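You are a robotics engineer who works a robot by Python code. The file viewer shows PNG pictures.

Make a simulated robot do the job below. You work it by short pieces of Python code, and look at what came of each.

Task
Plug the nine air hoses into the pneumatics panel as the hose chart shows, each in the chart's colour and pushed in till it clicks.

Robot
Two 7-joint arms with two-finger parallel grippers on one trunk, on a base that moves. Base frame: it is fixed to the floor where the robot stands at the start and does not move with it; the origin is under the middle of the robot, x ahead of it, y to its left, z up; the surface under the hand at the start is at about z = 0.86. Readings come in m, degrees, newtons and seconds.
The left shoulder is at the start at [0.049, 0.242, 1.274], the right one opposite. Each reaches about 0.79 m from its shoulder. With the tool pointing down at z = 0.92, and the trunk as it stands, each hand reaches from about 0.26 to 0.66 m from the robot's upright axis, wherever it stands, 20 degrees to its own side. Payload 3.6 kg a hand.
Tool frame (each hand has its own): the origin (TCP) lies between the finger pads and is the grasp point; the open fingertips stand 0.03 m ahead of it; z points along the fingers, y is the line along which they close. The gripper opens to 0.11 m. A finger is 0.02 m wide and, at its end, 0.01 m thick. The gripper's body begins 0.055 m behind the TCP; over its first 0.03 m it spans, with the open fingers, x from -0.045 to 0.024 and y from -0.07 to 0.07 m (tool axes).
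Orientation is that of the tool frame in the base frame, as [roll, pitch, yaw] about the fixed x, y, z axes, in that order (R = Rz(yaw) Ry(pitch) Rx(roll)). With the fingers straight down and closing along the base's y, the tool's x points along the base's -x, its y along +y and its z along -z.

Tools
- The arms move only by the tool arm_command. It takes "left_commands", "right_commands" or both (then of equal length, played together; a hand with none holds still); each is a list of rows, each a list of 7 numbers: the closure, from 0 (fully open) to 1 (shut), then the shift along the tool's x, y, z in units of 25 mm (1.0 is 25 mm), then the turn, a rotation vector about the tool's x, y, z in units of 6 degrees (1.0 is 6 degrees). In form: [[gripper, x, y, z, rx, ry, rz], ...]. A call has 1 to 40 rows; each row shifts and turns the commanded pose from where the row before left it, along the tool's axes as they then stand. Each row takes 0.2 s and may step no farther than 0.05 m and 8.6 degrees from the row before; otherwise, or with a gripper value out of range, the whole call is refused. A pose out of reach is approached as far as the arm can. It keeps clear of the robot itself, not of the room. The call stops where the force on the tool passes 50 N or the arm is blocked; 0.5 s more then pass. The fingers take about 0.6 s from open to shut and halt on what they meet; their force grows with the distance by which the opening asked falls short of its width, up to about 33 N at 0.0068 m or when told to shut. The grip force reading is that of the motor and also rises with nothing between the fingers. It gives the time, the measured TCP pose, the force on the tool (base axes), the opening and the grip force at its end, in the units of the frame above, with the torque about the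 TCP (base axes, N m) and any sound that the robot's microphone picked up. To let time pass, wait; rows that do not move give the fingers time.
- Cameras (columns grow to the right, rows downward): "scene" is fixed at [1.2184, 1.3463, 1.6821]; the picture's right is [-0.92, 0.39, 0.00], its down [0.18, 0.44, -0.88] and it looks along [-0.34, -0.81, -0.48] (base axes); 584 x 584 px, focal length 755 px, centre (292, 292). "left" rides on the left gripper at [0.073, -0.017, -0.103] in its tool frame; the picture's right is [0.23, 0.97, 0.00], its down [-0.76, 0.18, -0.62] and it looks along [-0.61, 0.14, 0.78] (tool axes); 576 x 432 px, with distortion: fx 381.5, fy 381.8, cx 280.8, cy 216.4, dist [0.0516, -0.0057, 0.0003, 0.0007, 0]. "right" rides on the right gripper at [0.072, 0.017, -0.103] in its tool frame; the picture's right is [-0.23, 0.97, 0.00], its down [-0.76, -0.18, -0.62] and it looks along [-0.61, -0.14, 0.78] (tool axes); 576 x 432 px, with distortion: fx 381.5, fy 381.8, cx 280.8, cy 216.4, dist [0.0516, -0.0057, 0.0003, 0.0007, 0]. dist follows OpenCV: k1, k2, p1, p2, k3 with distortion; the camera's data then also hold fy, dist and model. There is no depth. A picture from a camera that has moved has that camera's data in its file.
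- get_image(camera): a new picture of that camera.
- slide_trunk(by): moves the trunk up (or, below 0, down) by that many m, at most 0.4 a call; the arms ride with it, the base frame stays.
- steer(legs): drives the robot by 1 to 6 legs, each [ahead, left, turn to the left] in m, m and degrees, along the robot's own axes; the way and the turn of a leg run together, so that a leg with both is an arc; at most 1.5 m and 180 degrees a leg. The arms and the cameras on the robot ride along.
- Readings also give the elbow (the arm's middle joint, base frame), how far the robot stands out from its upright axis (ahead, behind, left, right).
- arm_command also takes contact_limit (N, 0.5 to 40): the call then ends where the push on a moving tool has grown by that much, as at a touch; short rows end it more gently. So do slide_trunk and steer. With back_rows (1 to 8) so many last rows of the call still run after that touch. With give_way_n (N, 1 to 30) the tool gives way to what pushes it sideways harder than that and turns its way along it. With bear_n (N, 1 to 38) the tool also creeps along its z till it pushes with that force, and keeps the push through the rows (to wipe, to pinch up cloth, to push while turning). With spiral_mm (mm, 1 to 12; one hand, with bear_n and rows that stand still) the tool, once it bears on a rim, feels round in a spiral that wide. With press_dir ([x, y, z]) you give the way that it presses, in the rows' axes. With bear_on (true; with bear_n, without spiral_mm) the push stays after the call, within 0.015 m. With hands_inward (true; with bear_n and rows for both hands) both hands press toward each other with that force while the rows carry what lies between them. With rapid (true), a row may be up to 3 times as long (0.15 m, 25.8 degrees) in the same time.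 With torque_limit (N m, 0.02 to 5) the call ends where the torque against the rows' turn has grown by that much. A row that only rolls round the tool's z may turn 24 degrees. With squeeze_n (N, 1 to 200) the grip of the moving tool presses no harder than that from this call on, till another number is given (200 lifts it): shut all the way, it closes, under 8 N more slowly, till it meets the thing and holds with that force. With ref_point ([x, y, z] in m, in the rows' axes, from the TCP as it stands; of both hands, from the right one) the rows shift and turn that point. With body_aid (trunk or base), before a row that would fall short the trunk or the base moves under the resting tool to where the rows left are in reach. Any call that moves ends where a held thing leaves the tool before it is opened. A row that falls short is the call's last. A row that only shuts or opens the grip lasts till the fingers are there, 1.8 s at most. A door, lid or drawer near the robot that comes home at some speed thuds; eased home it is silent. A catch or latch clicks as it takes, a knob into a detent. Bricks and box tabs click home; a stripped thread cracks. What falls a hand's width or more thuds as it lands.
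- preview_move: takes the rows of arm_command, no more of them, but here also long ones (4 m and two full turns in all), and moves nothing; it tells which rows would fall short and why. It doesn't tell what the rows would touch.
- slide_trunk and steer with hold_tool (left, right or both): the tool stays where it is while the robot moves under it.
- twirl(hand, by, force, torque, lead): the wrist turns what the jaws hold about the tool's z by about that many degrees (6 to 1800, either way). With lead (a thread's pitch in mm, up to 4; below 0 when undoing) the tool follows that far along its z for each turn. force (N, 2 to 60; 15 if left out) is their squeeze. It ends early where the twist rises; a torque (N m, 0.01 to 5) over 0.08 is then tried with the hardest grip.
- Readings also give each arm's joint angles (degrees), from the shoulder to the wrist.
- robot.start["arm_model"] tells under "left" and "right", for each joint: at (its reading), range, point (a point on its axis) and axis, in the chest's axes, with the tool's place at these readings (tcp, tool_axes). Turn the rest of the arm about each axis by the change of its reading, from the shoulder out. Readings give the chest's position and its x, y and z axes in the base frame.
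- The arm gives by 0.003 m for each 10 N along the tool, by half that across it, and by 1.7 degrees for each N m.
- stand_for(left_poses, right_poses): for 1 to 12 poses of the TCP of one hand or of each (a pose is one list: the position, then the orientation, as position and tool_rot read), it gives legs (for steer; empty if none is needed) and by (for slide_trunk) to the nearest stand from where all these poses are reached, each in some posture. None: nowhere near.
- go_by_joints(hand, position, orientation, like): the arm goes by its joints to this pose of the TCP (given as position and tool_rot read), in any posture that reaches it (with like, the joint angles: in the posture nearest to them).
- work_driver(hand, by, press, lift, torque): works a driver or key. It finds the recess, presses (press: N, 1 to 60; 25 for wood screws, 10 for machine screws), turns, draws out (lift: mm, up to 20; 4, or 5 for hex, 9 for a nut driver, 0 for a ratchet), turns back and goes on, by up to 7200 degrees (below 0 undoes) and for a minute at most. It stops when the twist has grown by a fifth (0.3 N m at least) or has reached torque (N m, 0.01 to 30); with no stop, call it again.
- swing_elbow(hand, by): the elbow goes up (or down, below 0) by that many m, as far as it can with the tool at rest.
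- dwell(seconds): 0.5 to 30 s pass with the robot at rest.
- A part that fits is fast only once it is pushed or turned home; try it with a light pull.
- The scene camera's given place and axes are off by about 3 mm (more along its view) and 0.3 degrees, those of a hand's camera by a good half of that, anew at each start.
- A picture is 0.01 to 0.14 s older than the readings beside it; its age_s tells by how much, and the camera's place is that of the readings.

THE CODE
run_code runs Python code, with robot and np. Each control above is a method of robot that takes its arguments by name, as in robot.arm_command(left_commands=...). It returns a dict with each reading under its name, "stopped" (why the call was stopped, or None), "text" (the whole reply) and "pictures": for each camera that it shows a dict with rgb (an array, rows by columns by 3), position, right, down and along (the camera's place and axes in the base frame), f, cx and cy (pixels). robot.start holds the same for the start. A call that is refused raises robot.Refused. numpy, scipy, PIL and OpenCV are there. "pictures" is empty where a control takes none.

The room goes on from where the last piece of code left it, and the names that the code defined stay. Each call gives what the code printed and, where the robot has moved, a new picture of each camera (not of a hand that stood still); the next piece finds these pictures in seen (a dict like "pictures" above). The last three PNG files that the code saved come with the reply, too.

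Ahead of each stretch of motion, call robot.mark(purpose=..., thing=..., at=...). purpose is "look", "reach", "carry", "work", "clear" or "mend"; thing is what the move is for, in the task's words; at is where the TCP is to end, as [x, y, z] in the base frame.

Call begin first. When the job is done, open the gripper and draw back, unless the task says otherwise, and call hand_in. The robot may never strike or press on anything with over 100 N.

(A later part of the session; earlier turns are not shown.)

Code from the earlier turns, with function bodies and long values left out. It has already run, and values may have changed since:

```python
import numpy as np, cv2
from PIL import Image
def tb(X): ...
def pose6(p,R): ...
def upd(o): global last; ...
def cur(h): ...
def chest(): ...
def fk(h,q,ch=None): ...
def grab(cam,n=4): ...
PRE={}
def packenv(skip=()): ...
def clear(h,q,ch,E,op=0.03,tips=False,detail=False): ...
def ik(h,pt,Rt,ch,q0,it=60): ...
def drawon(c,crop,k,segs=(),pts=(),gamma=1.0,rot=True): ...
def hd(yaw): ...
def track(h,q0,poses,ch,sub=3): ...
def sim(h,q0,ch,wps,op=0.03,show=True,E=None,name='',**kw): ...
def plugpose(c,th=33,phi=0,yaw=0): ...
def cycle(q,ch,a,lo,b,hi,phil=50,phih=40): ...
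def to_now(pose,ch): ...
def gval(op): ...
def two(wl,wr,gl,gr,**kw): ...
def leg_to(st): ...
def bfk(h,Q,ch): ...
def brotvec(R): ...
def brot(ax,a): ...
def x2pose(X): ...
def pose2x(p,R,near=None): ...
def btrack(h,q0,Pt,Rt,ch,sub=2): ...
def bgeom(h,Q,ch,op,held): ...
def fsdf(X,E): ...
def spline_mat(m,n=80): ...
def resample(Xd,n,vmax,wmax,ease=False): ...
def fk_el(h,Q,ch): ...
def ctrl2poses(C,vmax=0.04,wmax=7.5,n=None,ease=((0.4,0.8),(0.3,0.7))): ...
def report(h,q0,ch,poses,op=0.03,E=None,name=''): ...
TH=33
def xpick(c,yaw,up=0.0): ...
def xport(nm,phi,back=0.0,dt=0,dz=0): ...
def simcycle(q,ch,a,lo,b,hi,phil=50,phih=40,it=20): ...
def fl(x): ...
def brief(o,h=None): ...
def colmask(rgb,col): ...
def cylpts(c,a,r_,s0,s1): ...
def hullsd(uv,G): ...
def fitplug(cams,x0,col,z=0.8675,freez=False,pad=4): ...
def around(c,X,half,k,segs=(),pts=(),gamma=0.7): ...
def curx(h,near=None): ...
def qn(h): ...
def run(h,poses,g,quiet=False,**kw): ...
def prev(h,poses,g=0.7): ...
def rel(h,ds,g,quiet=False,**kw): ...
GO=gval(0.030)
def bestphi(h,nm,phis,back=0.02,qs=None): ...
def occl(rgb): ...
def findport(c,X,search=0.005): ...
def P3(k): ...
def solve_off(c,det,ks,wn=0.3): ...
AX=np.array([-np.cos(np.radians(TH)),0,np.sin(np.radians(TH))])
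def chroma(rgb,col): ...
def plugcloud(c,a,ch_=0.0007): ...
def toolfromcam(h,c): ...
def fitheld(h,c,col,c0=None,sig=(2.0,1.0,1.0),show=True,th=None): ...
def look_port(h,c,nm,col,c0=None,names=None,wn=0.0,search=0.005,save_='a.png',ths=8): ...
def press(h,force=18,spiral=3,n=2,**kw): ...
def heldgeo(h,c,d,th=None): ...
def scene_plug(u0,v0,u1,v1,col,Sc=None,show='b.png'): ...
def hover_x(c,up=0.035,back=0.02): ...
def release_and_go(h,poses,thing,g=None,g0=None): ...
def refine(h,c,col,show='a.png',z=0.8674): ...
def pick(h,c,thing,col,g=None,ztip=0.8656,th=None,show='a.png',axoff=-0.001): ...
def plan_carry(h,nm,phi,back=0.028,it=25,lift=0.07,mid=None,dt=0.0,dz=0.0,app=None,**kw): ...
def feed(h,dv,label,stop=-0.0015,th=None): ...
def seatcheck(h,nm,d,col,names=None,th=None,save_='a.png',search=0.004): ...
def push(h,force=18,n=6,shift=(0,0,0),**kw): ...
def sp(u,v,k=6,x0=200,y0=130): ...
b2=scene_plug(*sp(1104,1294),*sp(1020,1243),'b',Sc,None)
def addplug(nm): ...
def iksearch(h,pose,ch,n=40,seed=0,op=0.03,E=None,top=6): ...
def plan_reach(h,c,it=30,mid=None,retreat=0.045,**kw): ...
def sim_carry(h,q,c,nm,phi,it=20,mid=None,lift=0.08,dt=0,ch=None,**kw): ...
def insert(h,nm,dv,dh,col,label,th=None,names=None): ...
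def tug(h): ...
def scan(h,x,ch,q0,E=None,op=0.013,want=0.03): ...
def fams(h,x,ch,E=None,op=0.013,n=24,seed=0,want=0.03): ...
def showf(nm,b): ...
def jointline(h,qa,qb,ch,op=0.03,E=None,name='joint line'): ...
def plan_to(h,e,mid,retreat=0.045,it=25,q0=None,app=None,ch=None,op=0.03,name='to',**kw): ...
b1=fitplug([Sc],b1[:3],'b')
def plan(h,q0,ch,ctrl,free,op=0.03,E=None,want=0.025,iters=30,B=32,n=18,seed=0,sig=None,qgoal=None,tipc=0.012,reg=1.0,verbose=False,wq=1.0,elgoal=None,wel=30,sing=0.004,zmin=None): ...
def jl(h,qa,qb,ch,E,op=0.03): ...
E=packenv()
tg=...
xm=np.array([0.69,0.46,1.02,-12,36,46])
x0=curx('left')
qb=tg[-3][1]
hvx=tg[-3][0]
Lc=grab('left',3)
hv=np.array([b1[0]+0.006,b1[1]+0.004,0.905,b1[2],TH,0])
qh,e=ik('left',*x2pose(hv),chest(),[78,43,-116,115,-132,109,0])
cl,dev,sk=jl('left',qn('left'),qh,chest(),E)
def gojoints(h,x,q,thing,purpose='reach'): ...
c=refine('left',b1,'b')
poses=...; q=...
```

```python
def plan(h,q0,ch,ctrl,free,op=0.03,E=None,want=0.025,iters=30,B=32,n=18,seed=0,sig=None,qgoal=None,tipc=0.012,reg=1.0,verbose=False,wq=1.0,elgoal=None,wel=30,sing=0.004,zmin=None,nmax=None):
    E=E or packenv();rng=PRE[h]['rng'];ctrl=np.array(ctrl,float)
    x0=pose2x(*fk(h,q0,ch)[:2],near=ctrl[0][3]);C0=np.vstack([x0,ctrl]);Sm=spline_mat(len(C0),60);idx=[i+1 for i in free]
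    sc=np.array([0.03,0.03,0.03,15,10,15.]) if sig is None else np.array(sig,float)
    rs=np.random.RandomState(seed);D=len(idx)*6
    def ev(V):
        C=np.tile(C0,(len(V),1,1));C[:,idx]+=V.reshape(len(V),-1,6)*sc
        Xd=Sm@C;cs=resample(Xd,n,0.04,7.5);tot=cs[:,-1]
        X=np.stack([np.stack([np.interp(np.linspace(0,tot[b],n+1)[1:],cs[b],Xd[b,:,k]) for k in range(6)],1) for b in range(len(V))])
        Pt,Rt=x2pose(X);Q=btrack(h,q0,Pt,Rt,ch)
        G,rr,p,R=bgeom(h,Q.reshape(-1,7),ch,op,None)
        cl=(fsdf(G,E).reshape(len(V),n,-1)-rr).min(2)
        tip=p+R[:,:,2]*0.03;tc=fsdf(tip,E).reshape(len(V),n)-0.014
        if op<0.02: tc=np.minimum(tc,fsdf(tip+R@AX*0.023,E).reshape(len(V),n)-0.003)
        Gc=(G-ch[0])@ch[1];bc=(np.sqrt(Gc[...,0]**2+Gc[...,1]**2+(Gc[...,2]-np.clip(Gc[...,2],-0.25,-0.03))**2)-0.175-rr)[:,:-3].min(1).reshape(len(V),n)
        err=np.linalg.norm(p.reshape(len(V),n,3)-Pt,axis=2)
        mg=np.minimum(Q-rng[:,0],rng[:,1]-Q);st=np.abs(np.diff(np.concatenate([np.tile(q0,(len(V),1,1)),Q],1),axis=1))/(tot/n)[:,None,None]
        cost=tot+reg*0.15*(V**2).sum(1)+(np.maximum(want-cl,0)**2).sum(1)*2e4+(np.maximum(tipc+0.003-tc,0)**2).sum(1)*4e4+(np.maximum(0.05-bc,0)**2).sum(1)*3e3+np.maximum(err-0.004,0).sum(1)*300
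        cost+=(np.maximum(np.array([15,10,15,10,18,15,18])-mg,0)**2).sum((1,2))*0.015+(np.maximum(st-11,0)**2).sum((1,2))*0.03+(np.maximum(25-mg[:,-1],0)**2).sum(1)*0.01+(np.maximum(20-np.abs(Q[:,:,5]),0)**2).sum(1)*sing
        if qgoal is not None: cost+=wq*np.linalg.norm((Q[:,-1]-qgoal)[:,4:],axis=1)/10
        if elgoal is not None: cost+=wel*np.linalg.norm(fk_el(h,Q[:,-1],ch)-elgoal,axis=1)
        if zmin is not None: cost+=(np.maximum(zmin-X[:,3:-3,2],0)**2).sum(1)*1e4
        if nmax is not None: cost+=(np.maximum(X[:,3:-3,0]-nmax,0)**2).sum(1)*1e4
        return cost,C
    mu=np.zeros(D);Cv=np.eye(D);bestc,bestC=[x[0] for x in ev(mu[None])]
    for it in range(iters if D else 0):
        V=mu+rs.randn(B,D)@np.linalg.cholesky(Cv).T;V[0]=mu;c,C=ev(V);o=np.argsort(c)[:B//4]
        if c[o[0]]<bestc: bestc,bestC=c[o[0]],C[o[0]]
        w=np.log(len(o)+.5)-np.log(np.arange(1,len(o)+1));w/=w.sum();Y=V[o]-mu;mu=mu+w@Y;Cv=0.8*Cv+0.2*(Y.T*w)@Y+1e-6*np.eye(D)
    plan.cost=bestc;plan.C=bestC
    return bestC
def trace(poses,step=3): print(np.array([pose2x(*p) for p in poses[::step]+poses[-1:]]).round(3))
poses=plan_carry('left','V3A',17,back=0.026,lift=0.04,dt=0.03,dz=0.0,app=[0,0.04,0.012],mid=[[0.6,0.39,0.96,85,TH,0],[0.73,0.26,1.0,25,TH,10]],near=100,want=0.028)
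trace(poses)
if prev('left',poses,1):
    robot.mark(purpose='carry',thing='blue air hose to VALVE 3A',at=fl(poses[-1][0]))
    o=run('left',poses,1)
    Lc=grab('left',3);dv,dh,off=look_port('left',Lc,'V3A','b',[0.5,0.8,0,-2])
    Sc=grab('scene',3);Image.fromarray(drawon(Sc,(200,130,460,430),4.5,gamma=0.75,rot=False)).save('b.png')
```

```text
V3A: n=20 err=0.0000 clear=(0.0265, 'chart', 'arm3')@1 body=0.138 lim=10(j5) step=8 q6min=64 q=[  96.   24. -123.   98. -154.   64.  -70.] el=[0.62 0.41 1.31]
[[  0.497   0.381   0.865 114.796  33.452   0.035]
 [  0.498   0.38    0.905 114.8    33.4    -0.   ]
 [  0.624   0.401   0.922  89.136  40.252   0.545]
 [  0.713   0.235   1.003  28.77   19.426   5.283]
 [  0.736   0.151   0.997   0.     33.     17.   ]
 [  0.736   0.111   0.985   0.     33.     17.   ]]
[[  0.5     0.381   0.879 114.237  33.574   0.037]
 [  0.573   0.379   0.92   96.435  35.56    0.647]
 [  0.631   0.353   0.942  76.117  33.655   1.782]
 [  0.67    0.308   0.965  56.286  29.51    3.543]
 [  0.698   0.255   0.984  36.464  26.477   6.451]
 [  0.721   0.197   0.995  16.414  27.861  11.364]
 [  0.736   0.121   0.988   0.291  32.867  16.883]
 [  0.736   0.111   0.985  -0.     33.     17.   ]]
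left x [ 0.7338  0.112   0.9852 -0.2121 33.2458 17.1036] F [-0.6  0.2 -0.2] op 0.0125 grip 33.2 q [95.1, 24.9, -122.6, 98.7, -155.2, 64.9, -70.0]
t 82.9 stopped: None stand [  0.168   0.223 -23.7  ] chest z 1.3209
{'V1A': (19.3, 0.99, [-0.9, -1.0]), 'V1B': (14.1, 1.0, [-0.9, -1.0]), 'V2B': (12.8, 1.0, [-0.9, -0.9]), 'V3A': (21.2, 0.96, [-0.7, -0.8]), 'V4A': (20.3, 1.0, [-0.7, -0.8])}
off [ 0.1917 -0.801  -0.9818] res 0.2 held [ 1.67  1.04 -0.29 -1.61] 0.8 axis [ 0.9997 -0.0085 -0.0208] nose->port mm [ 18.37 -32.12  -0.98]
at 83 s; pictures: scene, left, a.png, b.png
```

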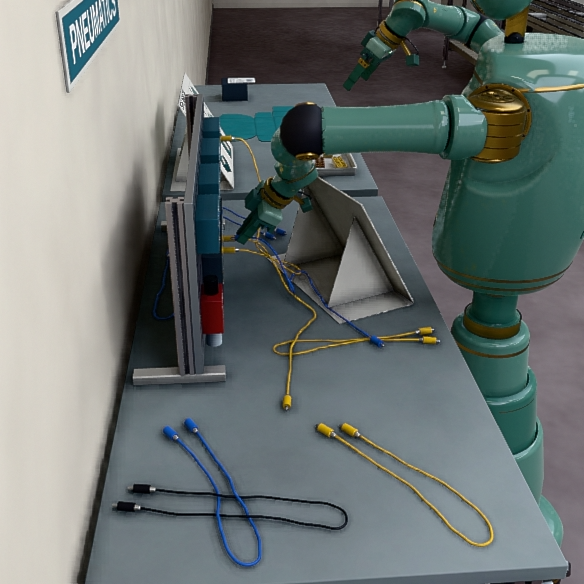

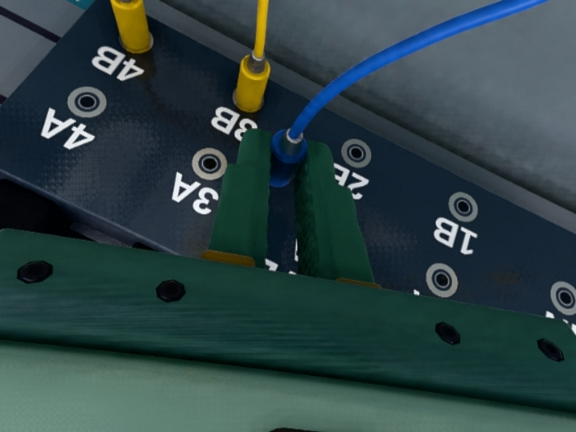

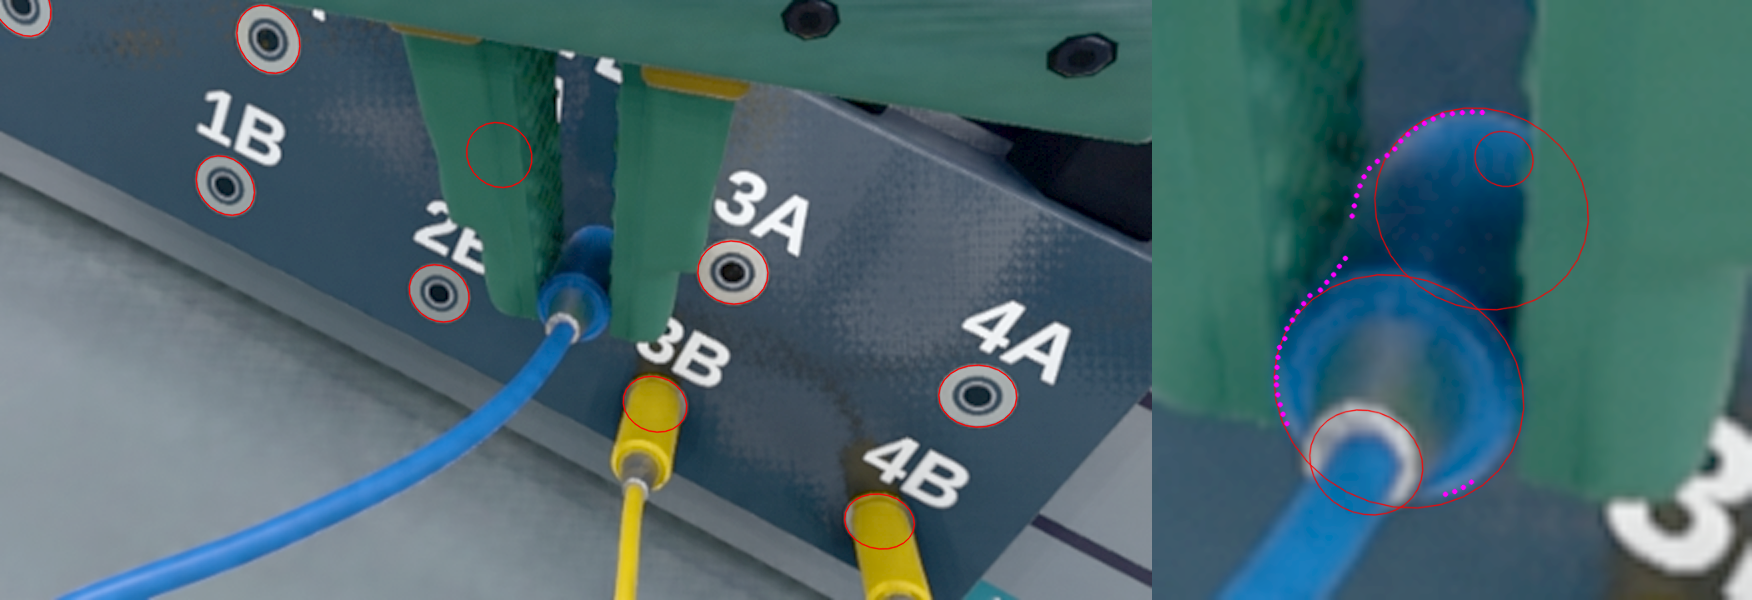

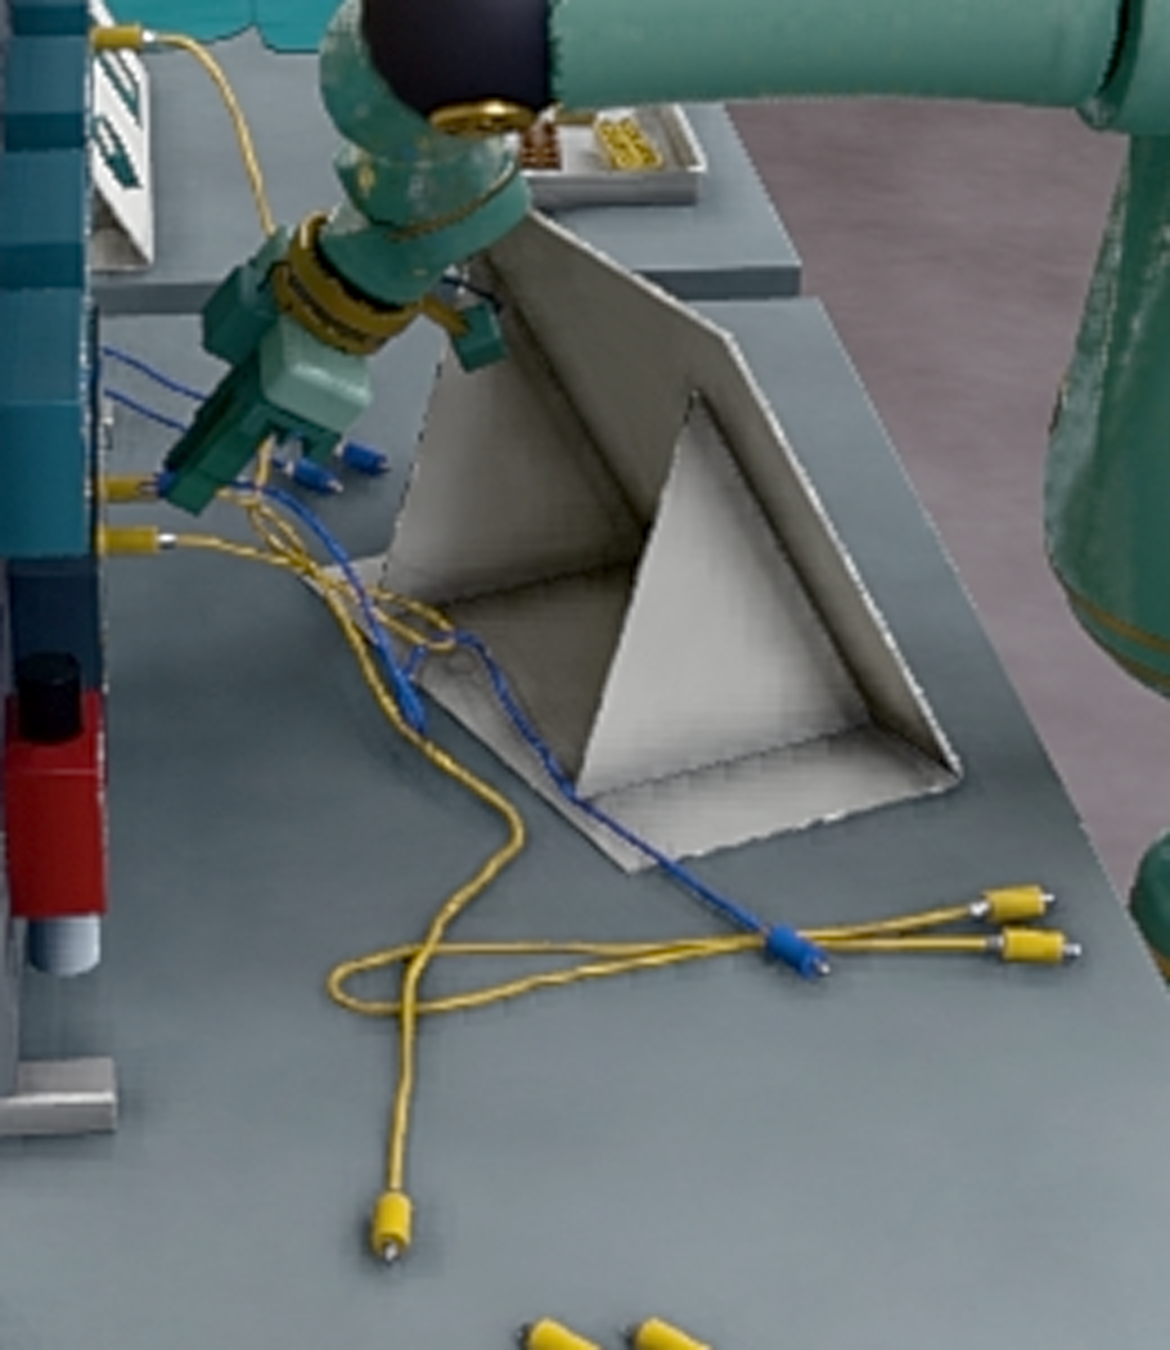

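```python
_fitheld=fitheld
YOFF={'left':0.78,'right':0.0}
def fitheld(h,c,col,c0=None,sig=(2.0,0.08,0.7),show=True,th=None):
    c0=np.array([0.8,0,-0.1,-1.0] if c0 is None else c0,float);c0[1]=YOFF[h]
    return _fitheld(h,c,col,c0,sig,show,th)
dv,dh,off=look_port('left',Lc,'V3A','b',save_='c.png')
ok=insert('left','V3A',dv,dh,'b','blue air hose into VALVE 3A');print(ok)
if ok:
    o=tug('left');seatcheck('left','V3A',dh,'b',save_=None)
```

```text
{'V1A': (19.3, 0.99, [-0.9, -1.0]), 'V1B': (14.1, 1.0, [-0.9, -1.0]), 'V2B': (12.8, 1.0, [-0.9, -0.9]), 'V3A': (21.2, 0.96, [-0.7, -0.8]), 'V4A': (20.3, 1.0, [-0.7, -0.8])}
off [ 0.1917 -0.801  -0.9818] res 0.2 held [ 0.77  0.81  0.19 -1.57] 0.84 axis [ 0.9998 -0.0083 -0.0201] nose->port mm [ 19.27 -32.05  -1.51]
left x [ 0.7522  0.0799  0.9862 -0.2946 33.0235 17.0575] F [-3.1 -0.5 -0.9] op 0.0125 grip 32.7 q [93.6, 19.8, -120.6, 89.1, -149.5, 62.0, -74.4]
t 84.3 stopped: None stand [  0.168   0.223 -23.7  ] chest z 1.3211
left x [ 0.7595  0.0799  0.9859 -0.204  32.7152 17.1134] F [-9.   0.2  0.7] op 0.0125 grip 33.1 q [93.4, 19.9, -120.4, 87.5, -148.1, 60.8, -75.7]
t 85.9 stopped: None stand [  0.168   0.223 -23.7  ] chest z 1.3202
  >> heard: snap
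{'V1B': (15.3, 0.99), 'V2A': (20.7, 1.0), 'V2B': (14.1, 1.0), 'V4A': (22.9, 1.0)} off [0.9 0.1 0.5] nose->port mm [-4.96  0.   -1.57] axis [ 1.    -0.013 -0.028]
True
left x [ 0.7596  0.0799  0.9858 -0.2247 33.1262 17.0387] F [ 1.9 -0.2 -2.6] op 0.0125 grip 33.1 q [93.5, 19.9, -120.6, 88.2, -149.1, 61.4, -75.0]
t 86.7 stopped: None stand [  0.168   0.223 -23.7  ] chest z 1.3213
{'V1B': (14.9, 0.99), 'V2A': (20.6, 1.0), 'V2B': (14.1, 1.0), 'V4A': (23.3, 1.0)} off [ 0.6 -0.5  0.6] nose->port mm [-5.27  0.08 -1.51] axis [ 1.    -0.013 -0.022]
at 87 s; pictures: scene, left, c.png, a.png
```

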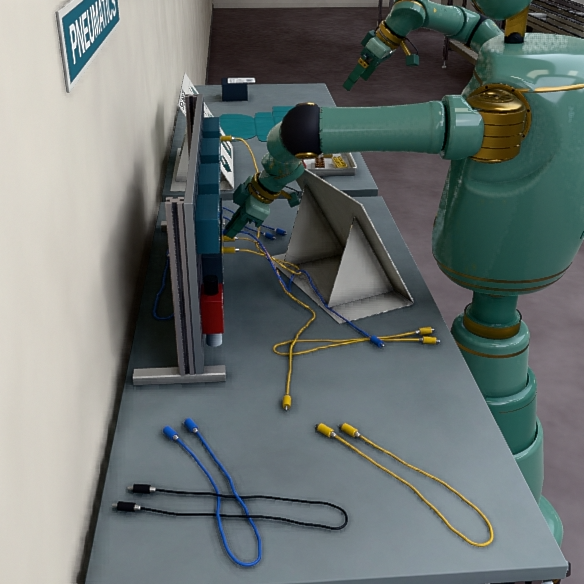

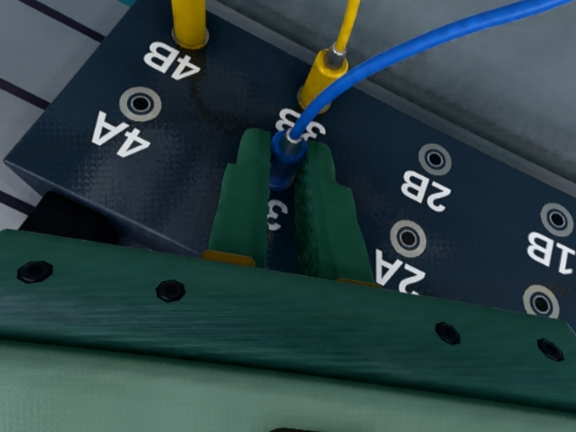

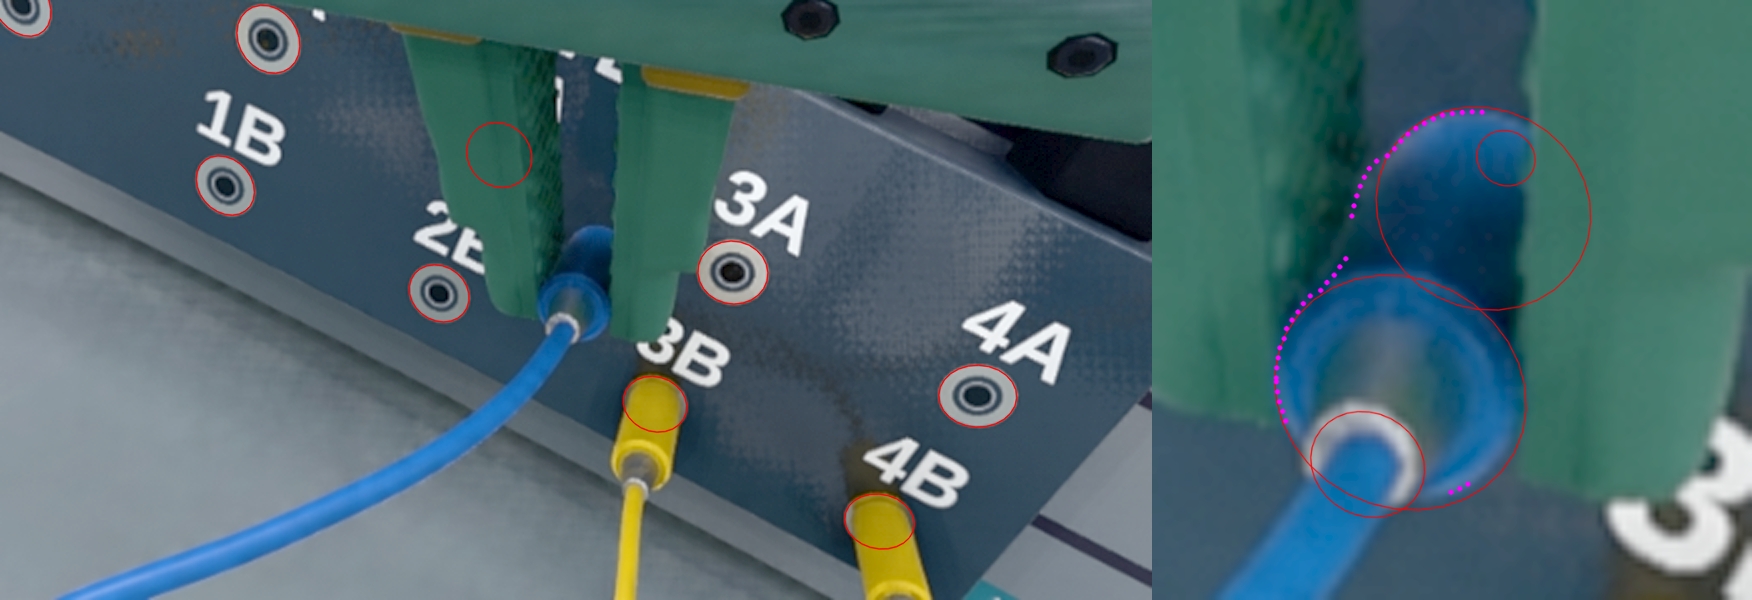

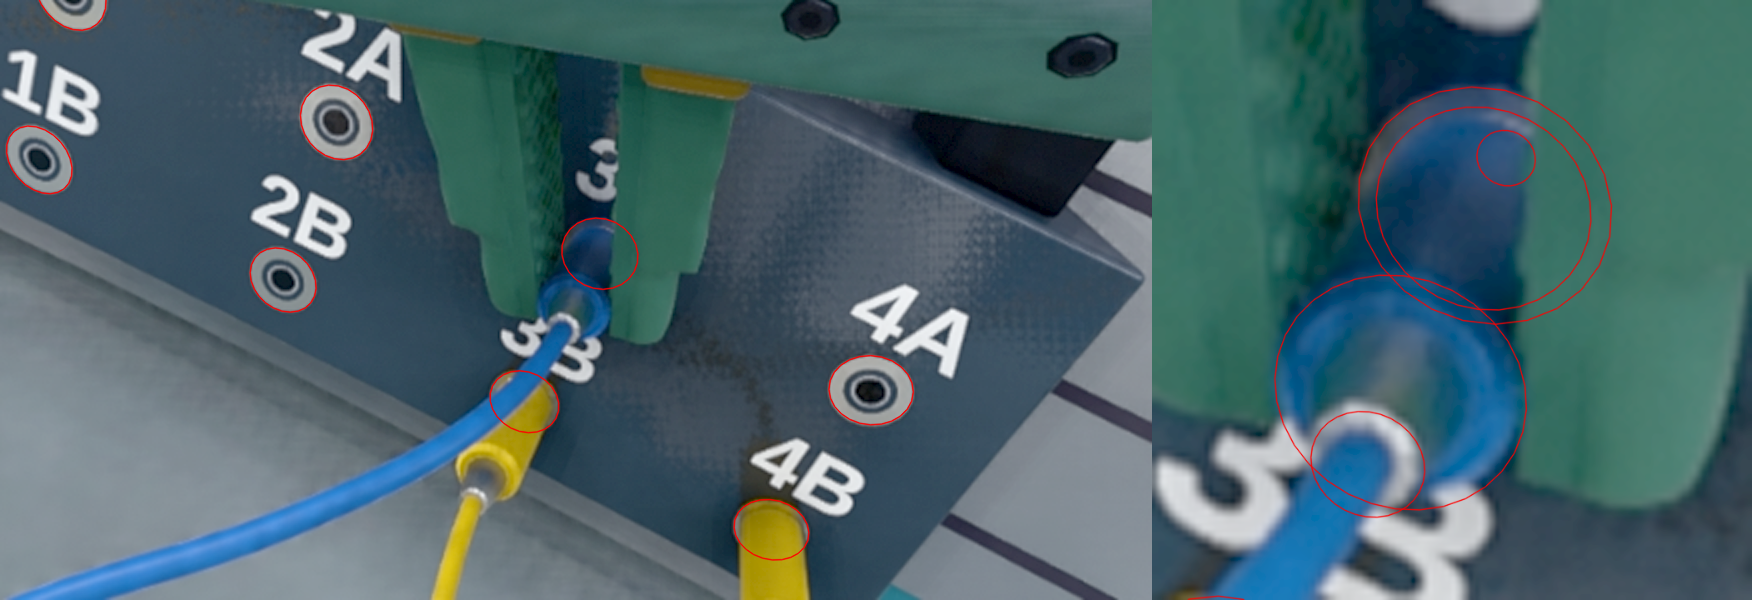

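```python
addplug('V3A')
Sc=grab('scene',4);b2=fitplug([Sc],b2[:3],'b');print(b2)
for th in(33,29,26):
    for dy in(0,8):
        out=[]
        for up in(0.03,0):
            x=np.array([b2[0]-0.003,b2[1],0.866+up,b2[2]+dy,th,0]);q,e=ik('left',*x2pose(x),chest(),[72,41,-118,112,-135,104,2])
            out.append(clear('left',q,chest(),packenv(skip=('table',)),detail=True))
        print(th,dy,q.round(0),out)
for phi in(0,15,30):
    x=xport('PUSHERA',phi);x[4]=28;print(phi,scan('left',x,chest(),[100,5,-108,60,-135,60,-80],E=packenv()))
```

```text
[  0.468    0.3768 115.9942   0.8675]
33 0 [  69.   40. -118.  113. -137.  103.    8.] [(-0.0073, 'chart', 'arm3'), (0.0077, 'chart', 'arm3')]
33 8 [  67.   43. -114.  112. -134.  102.   11.] [(0.007, 'chart', 'arm3'), (0.022, 'chart', 'arm3')]
29 0 [  69.   43. -117.  117. -140.  101.   10.] [(-0.012, 'chart', 'arm3'), (0.003, 'chart', 'arm3')]
29 8 [  67.   46. -114.  116. -137.  100.   14.] [(0.0008, 'chart', 'arm3'), (0.0158, 'chart', 'arm3')]
26 0 [  69.   45. -117.  119. -142.   99.   12.] [(-0.0143, 'chart', 'arm3'), (0.0004, 'chart', 'arm3')]
26 8 [  67.   48. -114.  118. -139.   98.   16.] [(-0.0027, 'chart', 'arm3'), (0.012, 'chart', 'arm3')]
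0 None
15 (array([  92.,  -12.,  -89.,   37., -139.,   82., -123.]), 11, np.float64(0.014), array([0.54, 0.22, 1.32]))
30 (array([  92.,    2.,  -93.,   59., -136.,   67., -101.]), 25, np.float64(0.014), array([0.58, 0.28, 1.31]))
at 87 s; pictures: none, as the robot has not moved
```

```python
for th,dy in((33,12),(33,16),(37,12),(40,12)):
    out=[]
    for up in(0.022,0):
        x=np.array([b2[0]-0.003,b2[1],0.866+up,b2[2]+dy,th,0]);q,e=ik('left',*x2pose(x),chest(),[72,41,-118,112,-135,104,2])
        out.append(clear('left',q,chest(),packenv(skip=('table',)),detail=True))
    print(th,dy,q.round(0),out)
hv=np.array([b2[0]+0.012,b2[1]+0.004,0.892,b2[2]+13,TH,0])
poses,q=plan_to('left',hv,[[0.72,0.22,1.01,20,28,10],[0.62,0.38,0.95,90,35,0]],app=[0.035,0.01,0.012,0,0,0],retreat=0.035,it=35,want=0.028,zmin=0.92);trace(poses);print(prev('left',poses))
```

```text
33 12 [  66.   44. -113.  112. -133.  101.   13.] [(0.0181, 'chart', 'arm3'), (0.0291, 'chart', 'arm3')]
33 16 [  65.   46. -111.  111. -132.  101.   15.] [(0.025, 'chart', 'arm3'), (0.036, 'chart', 'arm3')]
37 12 [  67.   42. -113.  108. -130.  104.   10.] [(0.0254, 'chart', 'arm3'), (0.0319, 'supL', 'arm3')]
40 12 [  67.   40. -114.  105. -128.  106.    8.] [(0.0311, 'chart', 'arm3'), (0.0283, 'supL', 'arm3')]
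to: n=20 err=0.0000 clear=(0.0264, 'chart', 'camera')@1 body=0.131 lim=15(j5) step=7 q6min=64 q=[  71.   47. -113.  114. -130.  104.   11.] el=[0.58 0.54 1.22]
[[  0.751   0.088   0.997   0.619  32.829  16.627]
 [  0.735   0.19    0.996  20.227  28.276  10.033]
 [  0.706   0.267   0.979  42.248  27.851   5.852]
 [  0.664   0.32    0.963  64.293  29.669   3.561]
 [  0.615   0.357   0.945  86.445  31.612   2.071]
 [  0.561   0.379   0.924 108.742  32.688   0.901]
 [  0.491   0.383   0.896 128.348  33.001   0.026]
 [  0.48    0.381   0.892 128.994  33.     -0.   ]]
True
at 87 s; pictures: scene
```

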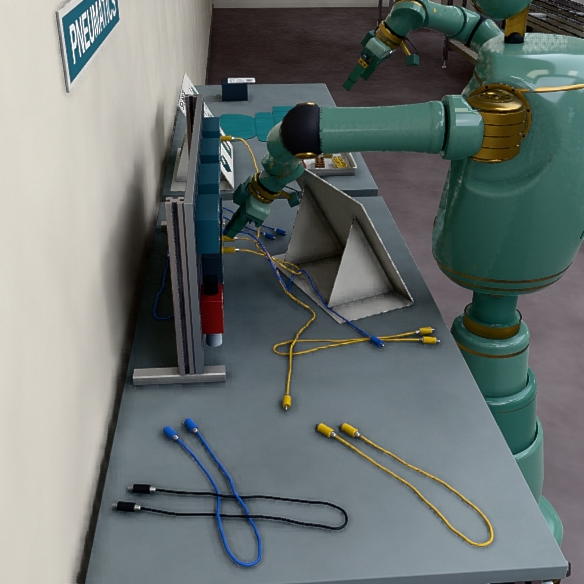

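```python
def plan_leave(h,e,mid,retreat=0.03,it=30,app=None,name='leave',ext=0.02,**kw):
    p,R=cur(h);pre=[(p-R[:,2]*retreat*f,R) for f in(0.35,1.0)]
    q0=track(h,qn(h),pre,chest())[0][-1]
    x=pose2x(*fk(h,q0,chest())[:2],near=kw.pop('near',0));r1=x.copy();r1[:3]+=-tb(R[:,2])*ext
    pts=[r1]+list(mid)+([np.array(e)+app] if app is not None else [])+[e]
    C=plan(h,q0,chest(),pts,list(range(1,1+len(mid))),iters=it,**kw);poses=pre+ctrl2poses(C,ease=((0.7,),(0.3,0.7)))
    q=report(h,qn(h),chest(),poses,name=name);return poses,q
poses,q=plan_leave('left',hv,[[0.72,0.22,1.02,20,28,10],[0.62,0.38,0.95,90,35,0]],app=[0.035,0.01,0.012,0,0,0],retreat=0.025,ext=0.008,it=35,want=0.028,zmin=0.92);trace(poses,2)
if prev('left',poses):
    o=release_and_go('left',poses,'free end of the blue air hose')
    c=refine('left',b2,'b')
    Sc=grab('scene',3);Image.fromarray(drawon(Sc,(200,190,340,330),8,gamma=0.75,rot=False)).save('b.png')
```

```text
leave: n=22 err=0.0000 clear=(0.0208, 'chart', 'camera')@1 body=0.131 lim=15(j5) step=7 q6min=62 q=[  71.   47. -112.  114. -131.  104.   11.] el=[0.58 0.54 1.22]
[[  0.755   0.082   0.993  -0.225  33.126  17.039]
 [  0.744   0.113   1.007   4.239  31.378  15.586]
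 [  0.738   0.182   0.997  18.348  28.043  11.8  ]
 [  0.721   0.235   0.986  32.417  27.15    8.927]
 [  0.697   0.278   0.976  46.385  27.759   6.716]
 [  0.67    0.312   0.966  60.337  28.955   4.926]
 [  0.64    0.339   0.954  74.34   30.275   3.455]
 [  0.608   0.36    0.942  88.425  31.403   2.264]
 [  0.575   0.374   0.929 102.582  32.199   1.311]
 [  0.538   0.384   0.914 116.779  32.733   0.536]
 [  0.491   0.383   0.896 128.377  32.992   0.023]
 [  0.48    0.381   0.892 128.994  33.     -0.   ]]
left x [  0.4785   0.3802   0.8916 129.0184  33.1006  -0.3351] F [-0.7 -0.3 -0.8] op 0.0297 grip 0.0 q [71.0, 46.8, -112.9, 113.6, -129.8, 103.1, 11.1]
t 92.3 stopped: None stand [  0.168   0.223 -23.7  ] chest z 1.3212
plug [  0.464    0.3731 122.2555   0.8674] was [  0.468    0.3768 115.9942   0.8675]
at 92 s; pictures: scene, left, a.png, b.png
```

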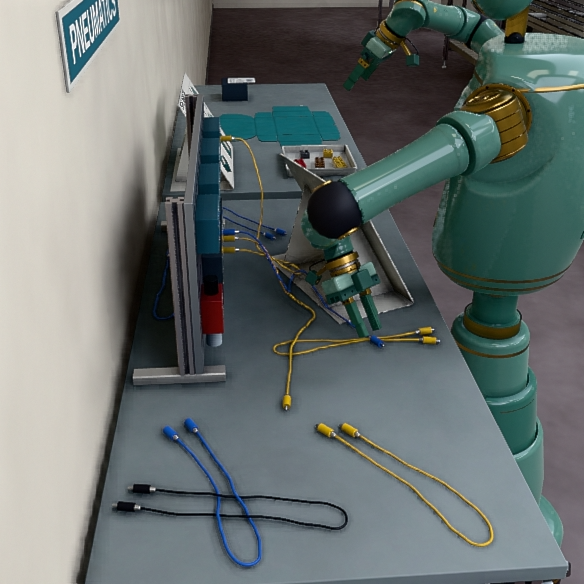

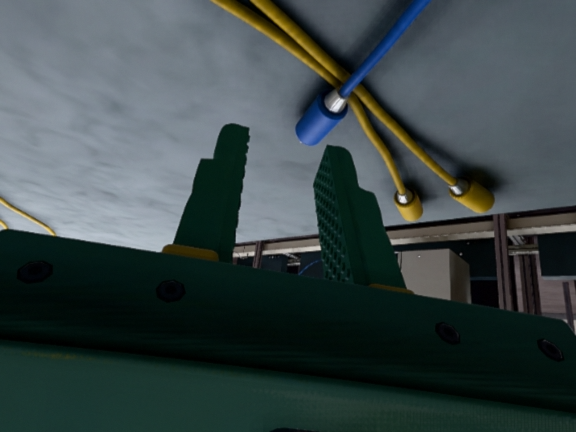

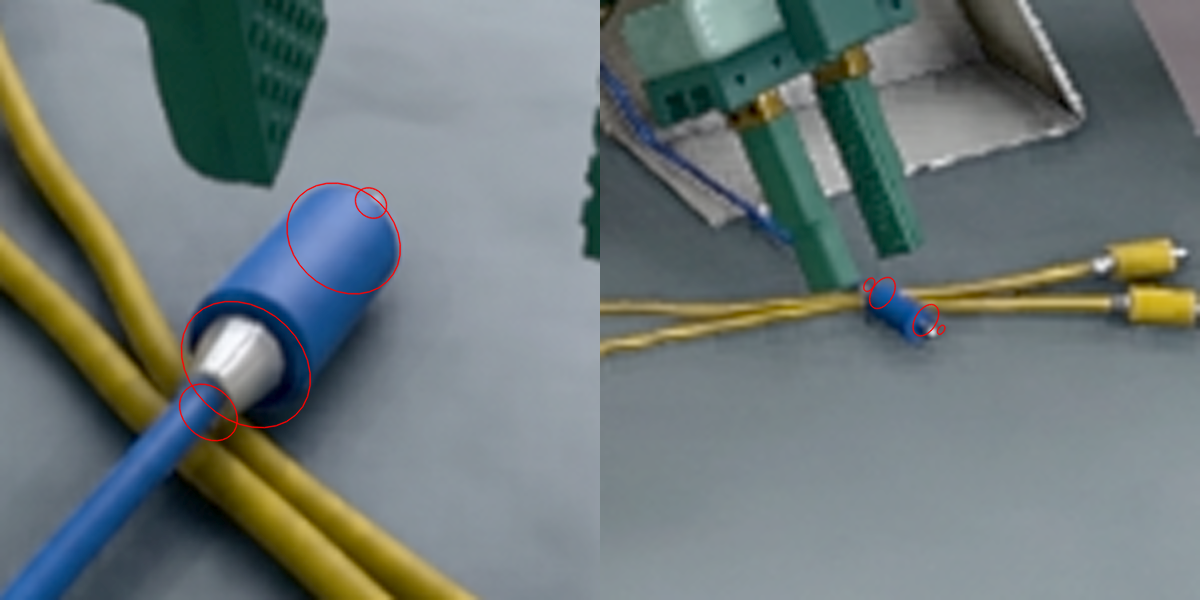

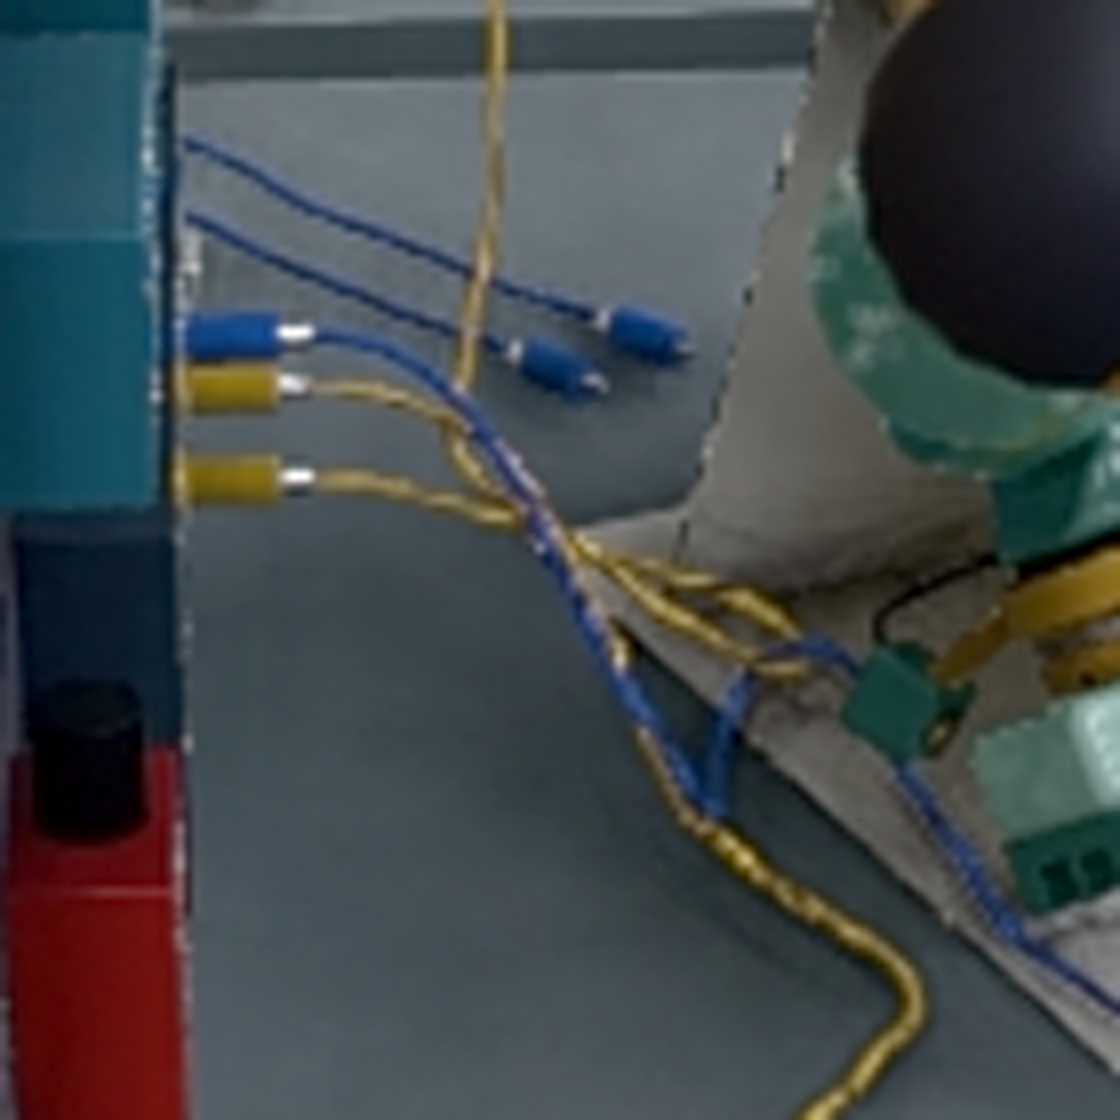

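```python
c2=c.copy();c2[2]=128
d=pick('left',c2,'free end of the blue air hose','b',g=gval(0.028),ztip=0.8661,axoff=0.0008)
x=curx('left',near=120);e=xport('PUSHERA',28,0.027,0.035)
C=plan('left',qn('left'),chest(),[x+[0.012,0.008,0.022,0,0,0],[0.6,0.40,0.97,95,33,0],[0.70,0.25,1.12,30,30,10],[0.725,0.05,1.15,0,33,25],e+[-0.008,0.035,0.008,0,0,0],e],[1,2,3],op=0.013,want=0.028,iters=35,n=24)
poses=ctrl2poses(C,vmax=0.035,wmax=7);report('left',qn('left'),chest(),poses+[x2pose(xport('PUSHERA',28))],op=0.013);trace(poses);print(prev('left',poses,1))
```

```text
left x [  0.4637   0.3733   0.8684 128.2092  33.1002  -0.1675] F [-2.4 -0.4 12.6] op 0.0126 grip 33.1 q [67.4, 43.7, -113.3, 111.8, -131.8, 101.0, 14.0]
t 93.8 stopped: None stand [  0.168   0.223 -23.7  ] chest z 1.3216
held [ 1.23  0.78 -0.47 -5.16] 0.5266512753477128
: n=23 err=0.0000 clear=(0.0171, 'cyls', 'finger')@22 body=0.125 lim=22(j2) step=18 q6min=63 q=[  98.   -1. -105.   59. -132.   63.  -91.] el=[0.57 0.27 1.34]
[[  0.472   0.377   0.88  127.139  32.961  -0.061]
 [  0.545   0.382   0.933 108.496  32.161   0.56 ]
 [  0.609   0.36    0.986  87.927  30.962   2.751]
 [  0.657   0.307   1.044  67.723  29.66    6.82 ]
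 [  0.693   0.226   1.098  47.89   28.93   12.506]
 [  0.713   0.121   1.131  28.923  29.728  19.255]
 [  0.724   0.014   1.14    8.964  31.903  25.796]
 [  0.735  -0.056   1.132  -0.     33.     28.   ]
 [  0.735  -0.056   1.132  -0.     33.     28.   ]]
True
at 94 s; pictures: scene, left, a.png
```

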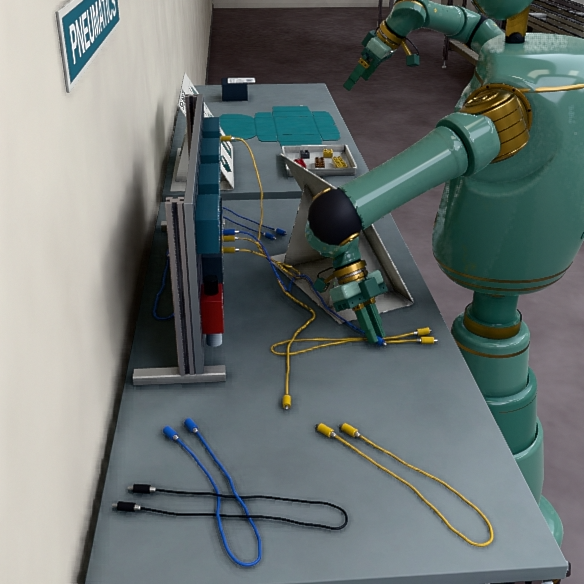

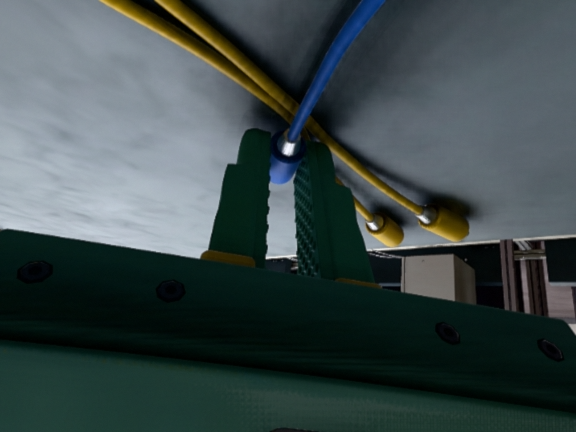

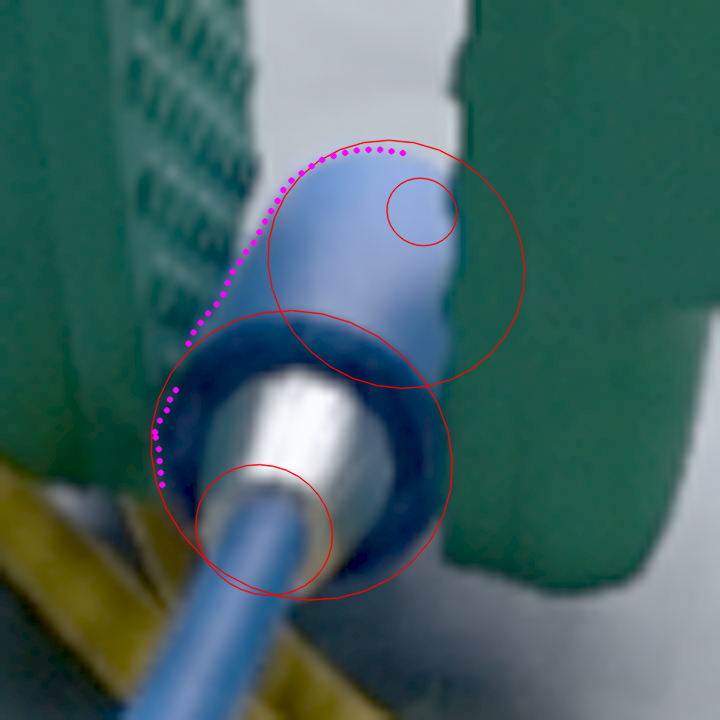

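```python
robot.mark(purpose='carry',thing='blue air hose to PUSHER A',at=fl(poses[-1][0]))
addplug('PUSHERB')
o=run('left',poses,1)
Lc=grab('left',3);dv,dh,off=look_port('left',Lc,'PUSHERA','b',[1,0.78,-2,-4])
Sc=grab('scene',3);Image.fromarray(drawon(Sc,(200,100,460,400),4.5,gamma=0.75,rot=False)).save('b.png')
```

```text
left x [ 0.7331 -0.0566  1.1316 -0.3145 33.4227 28.0004] F [-0.4  0.7  0. ] op 0.0125 grip 33.0 q [102.0, 6.5, -107.7, 77.9, -137.9, 66.7, -80.3]
t 98.8 stopped: None stand [  0.168   0.223 -23.7  ] chest z 1.3202
{'PUSHERA': (10.8, 1.0, [0.9, -0.3]), 'V4A': (7.0, 0.9, [0.1, 1.5])}
off [ 1.8443  0.4949 -0.974 ] res 0.33 held [ 2.17  0.83 -1.22 -3.29] 0.99 axis [ 0.9987 -0.0268 -0.0427] nose->port mm [ 20.23 -35.43   0.4 ]
at 99 s; pictures: scene, left, a.png, b.png
```

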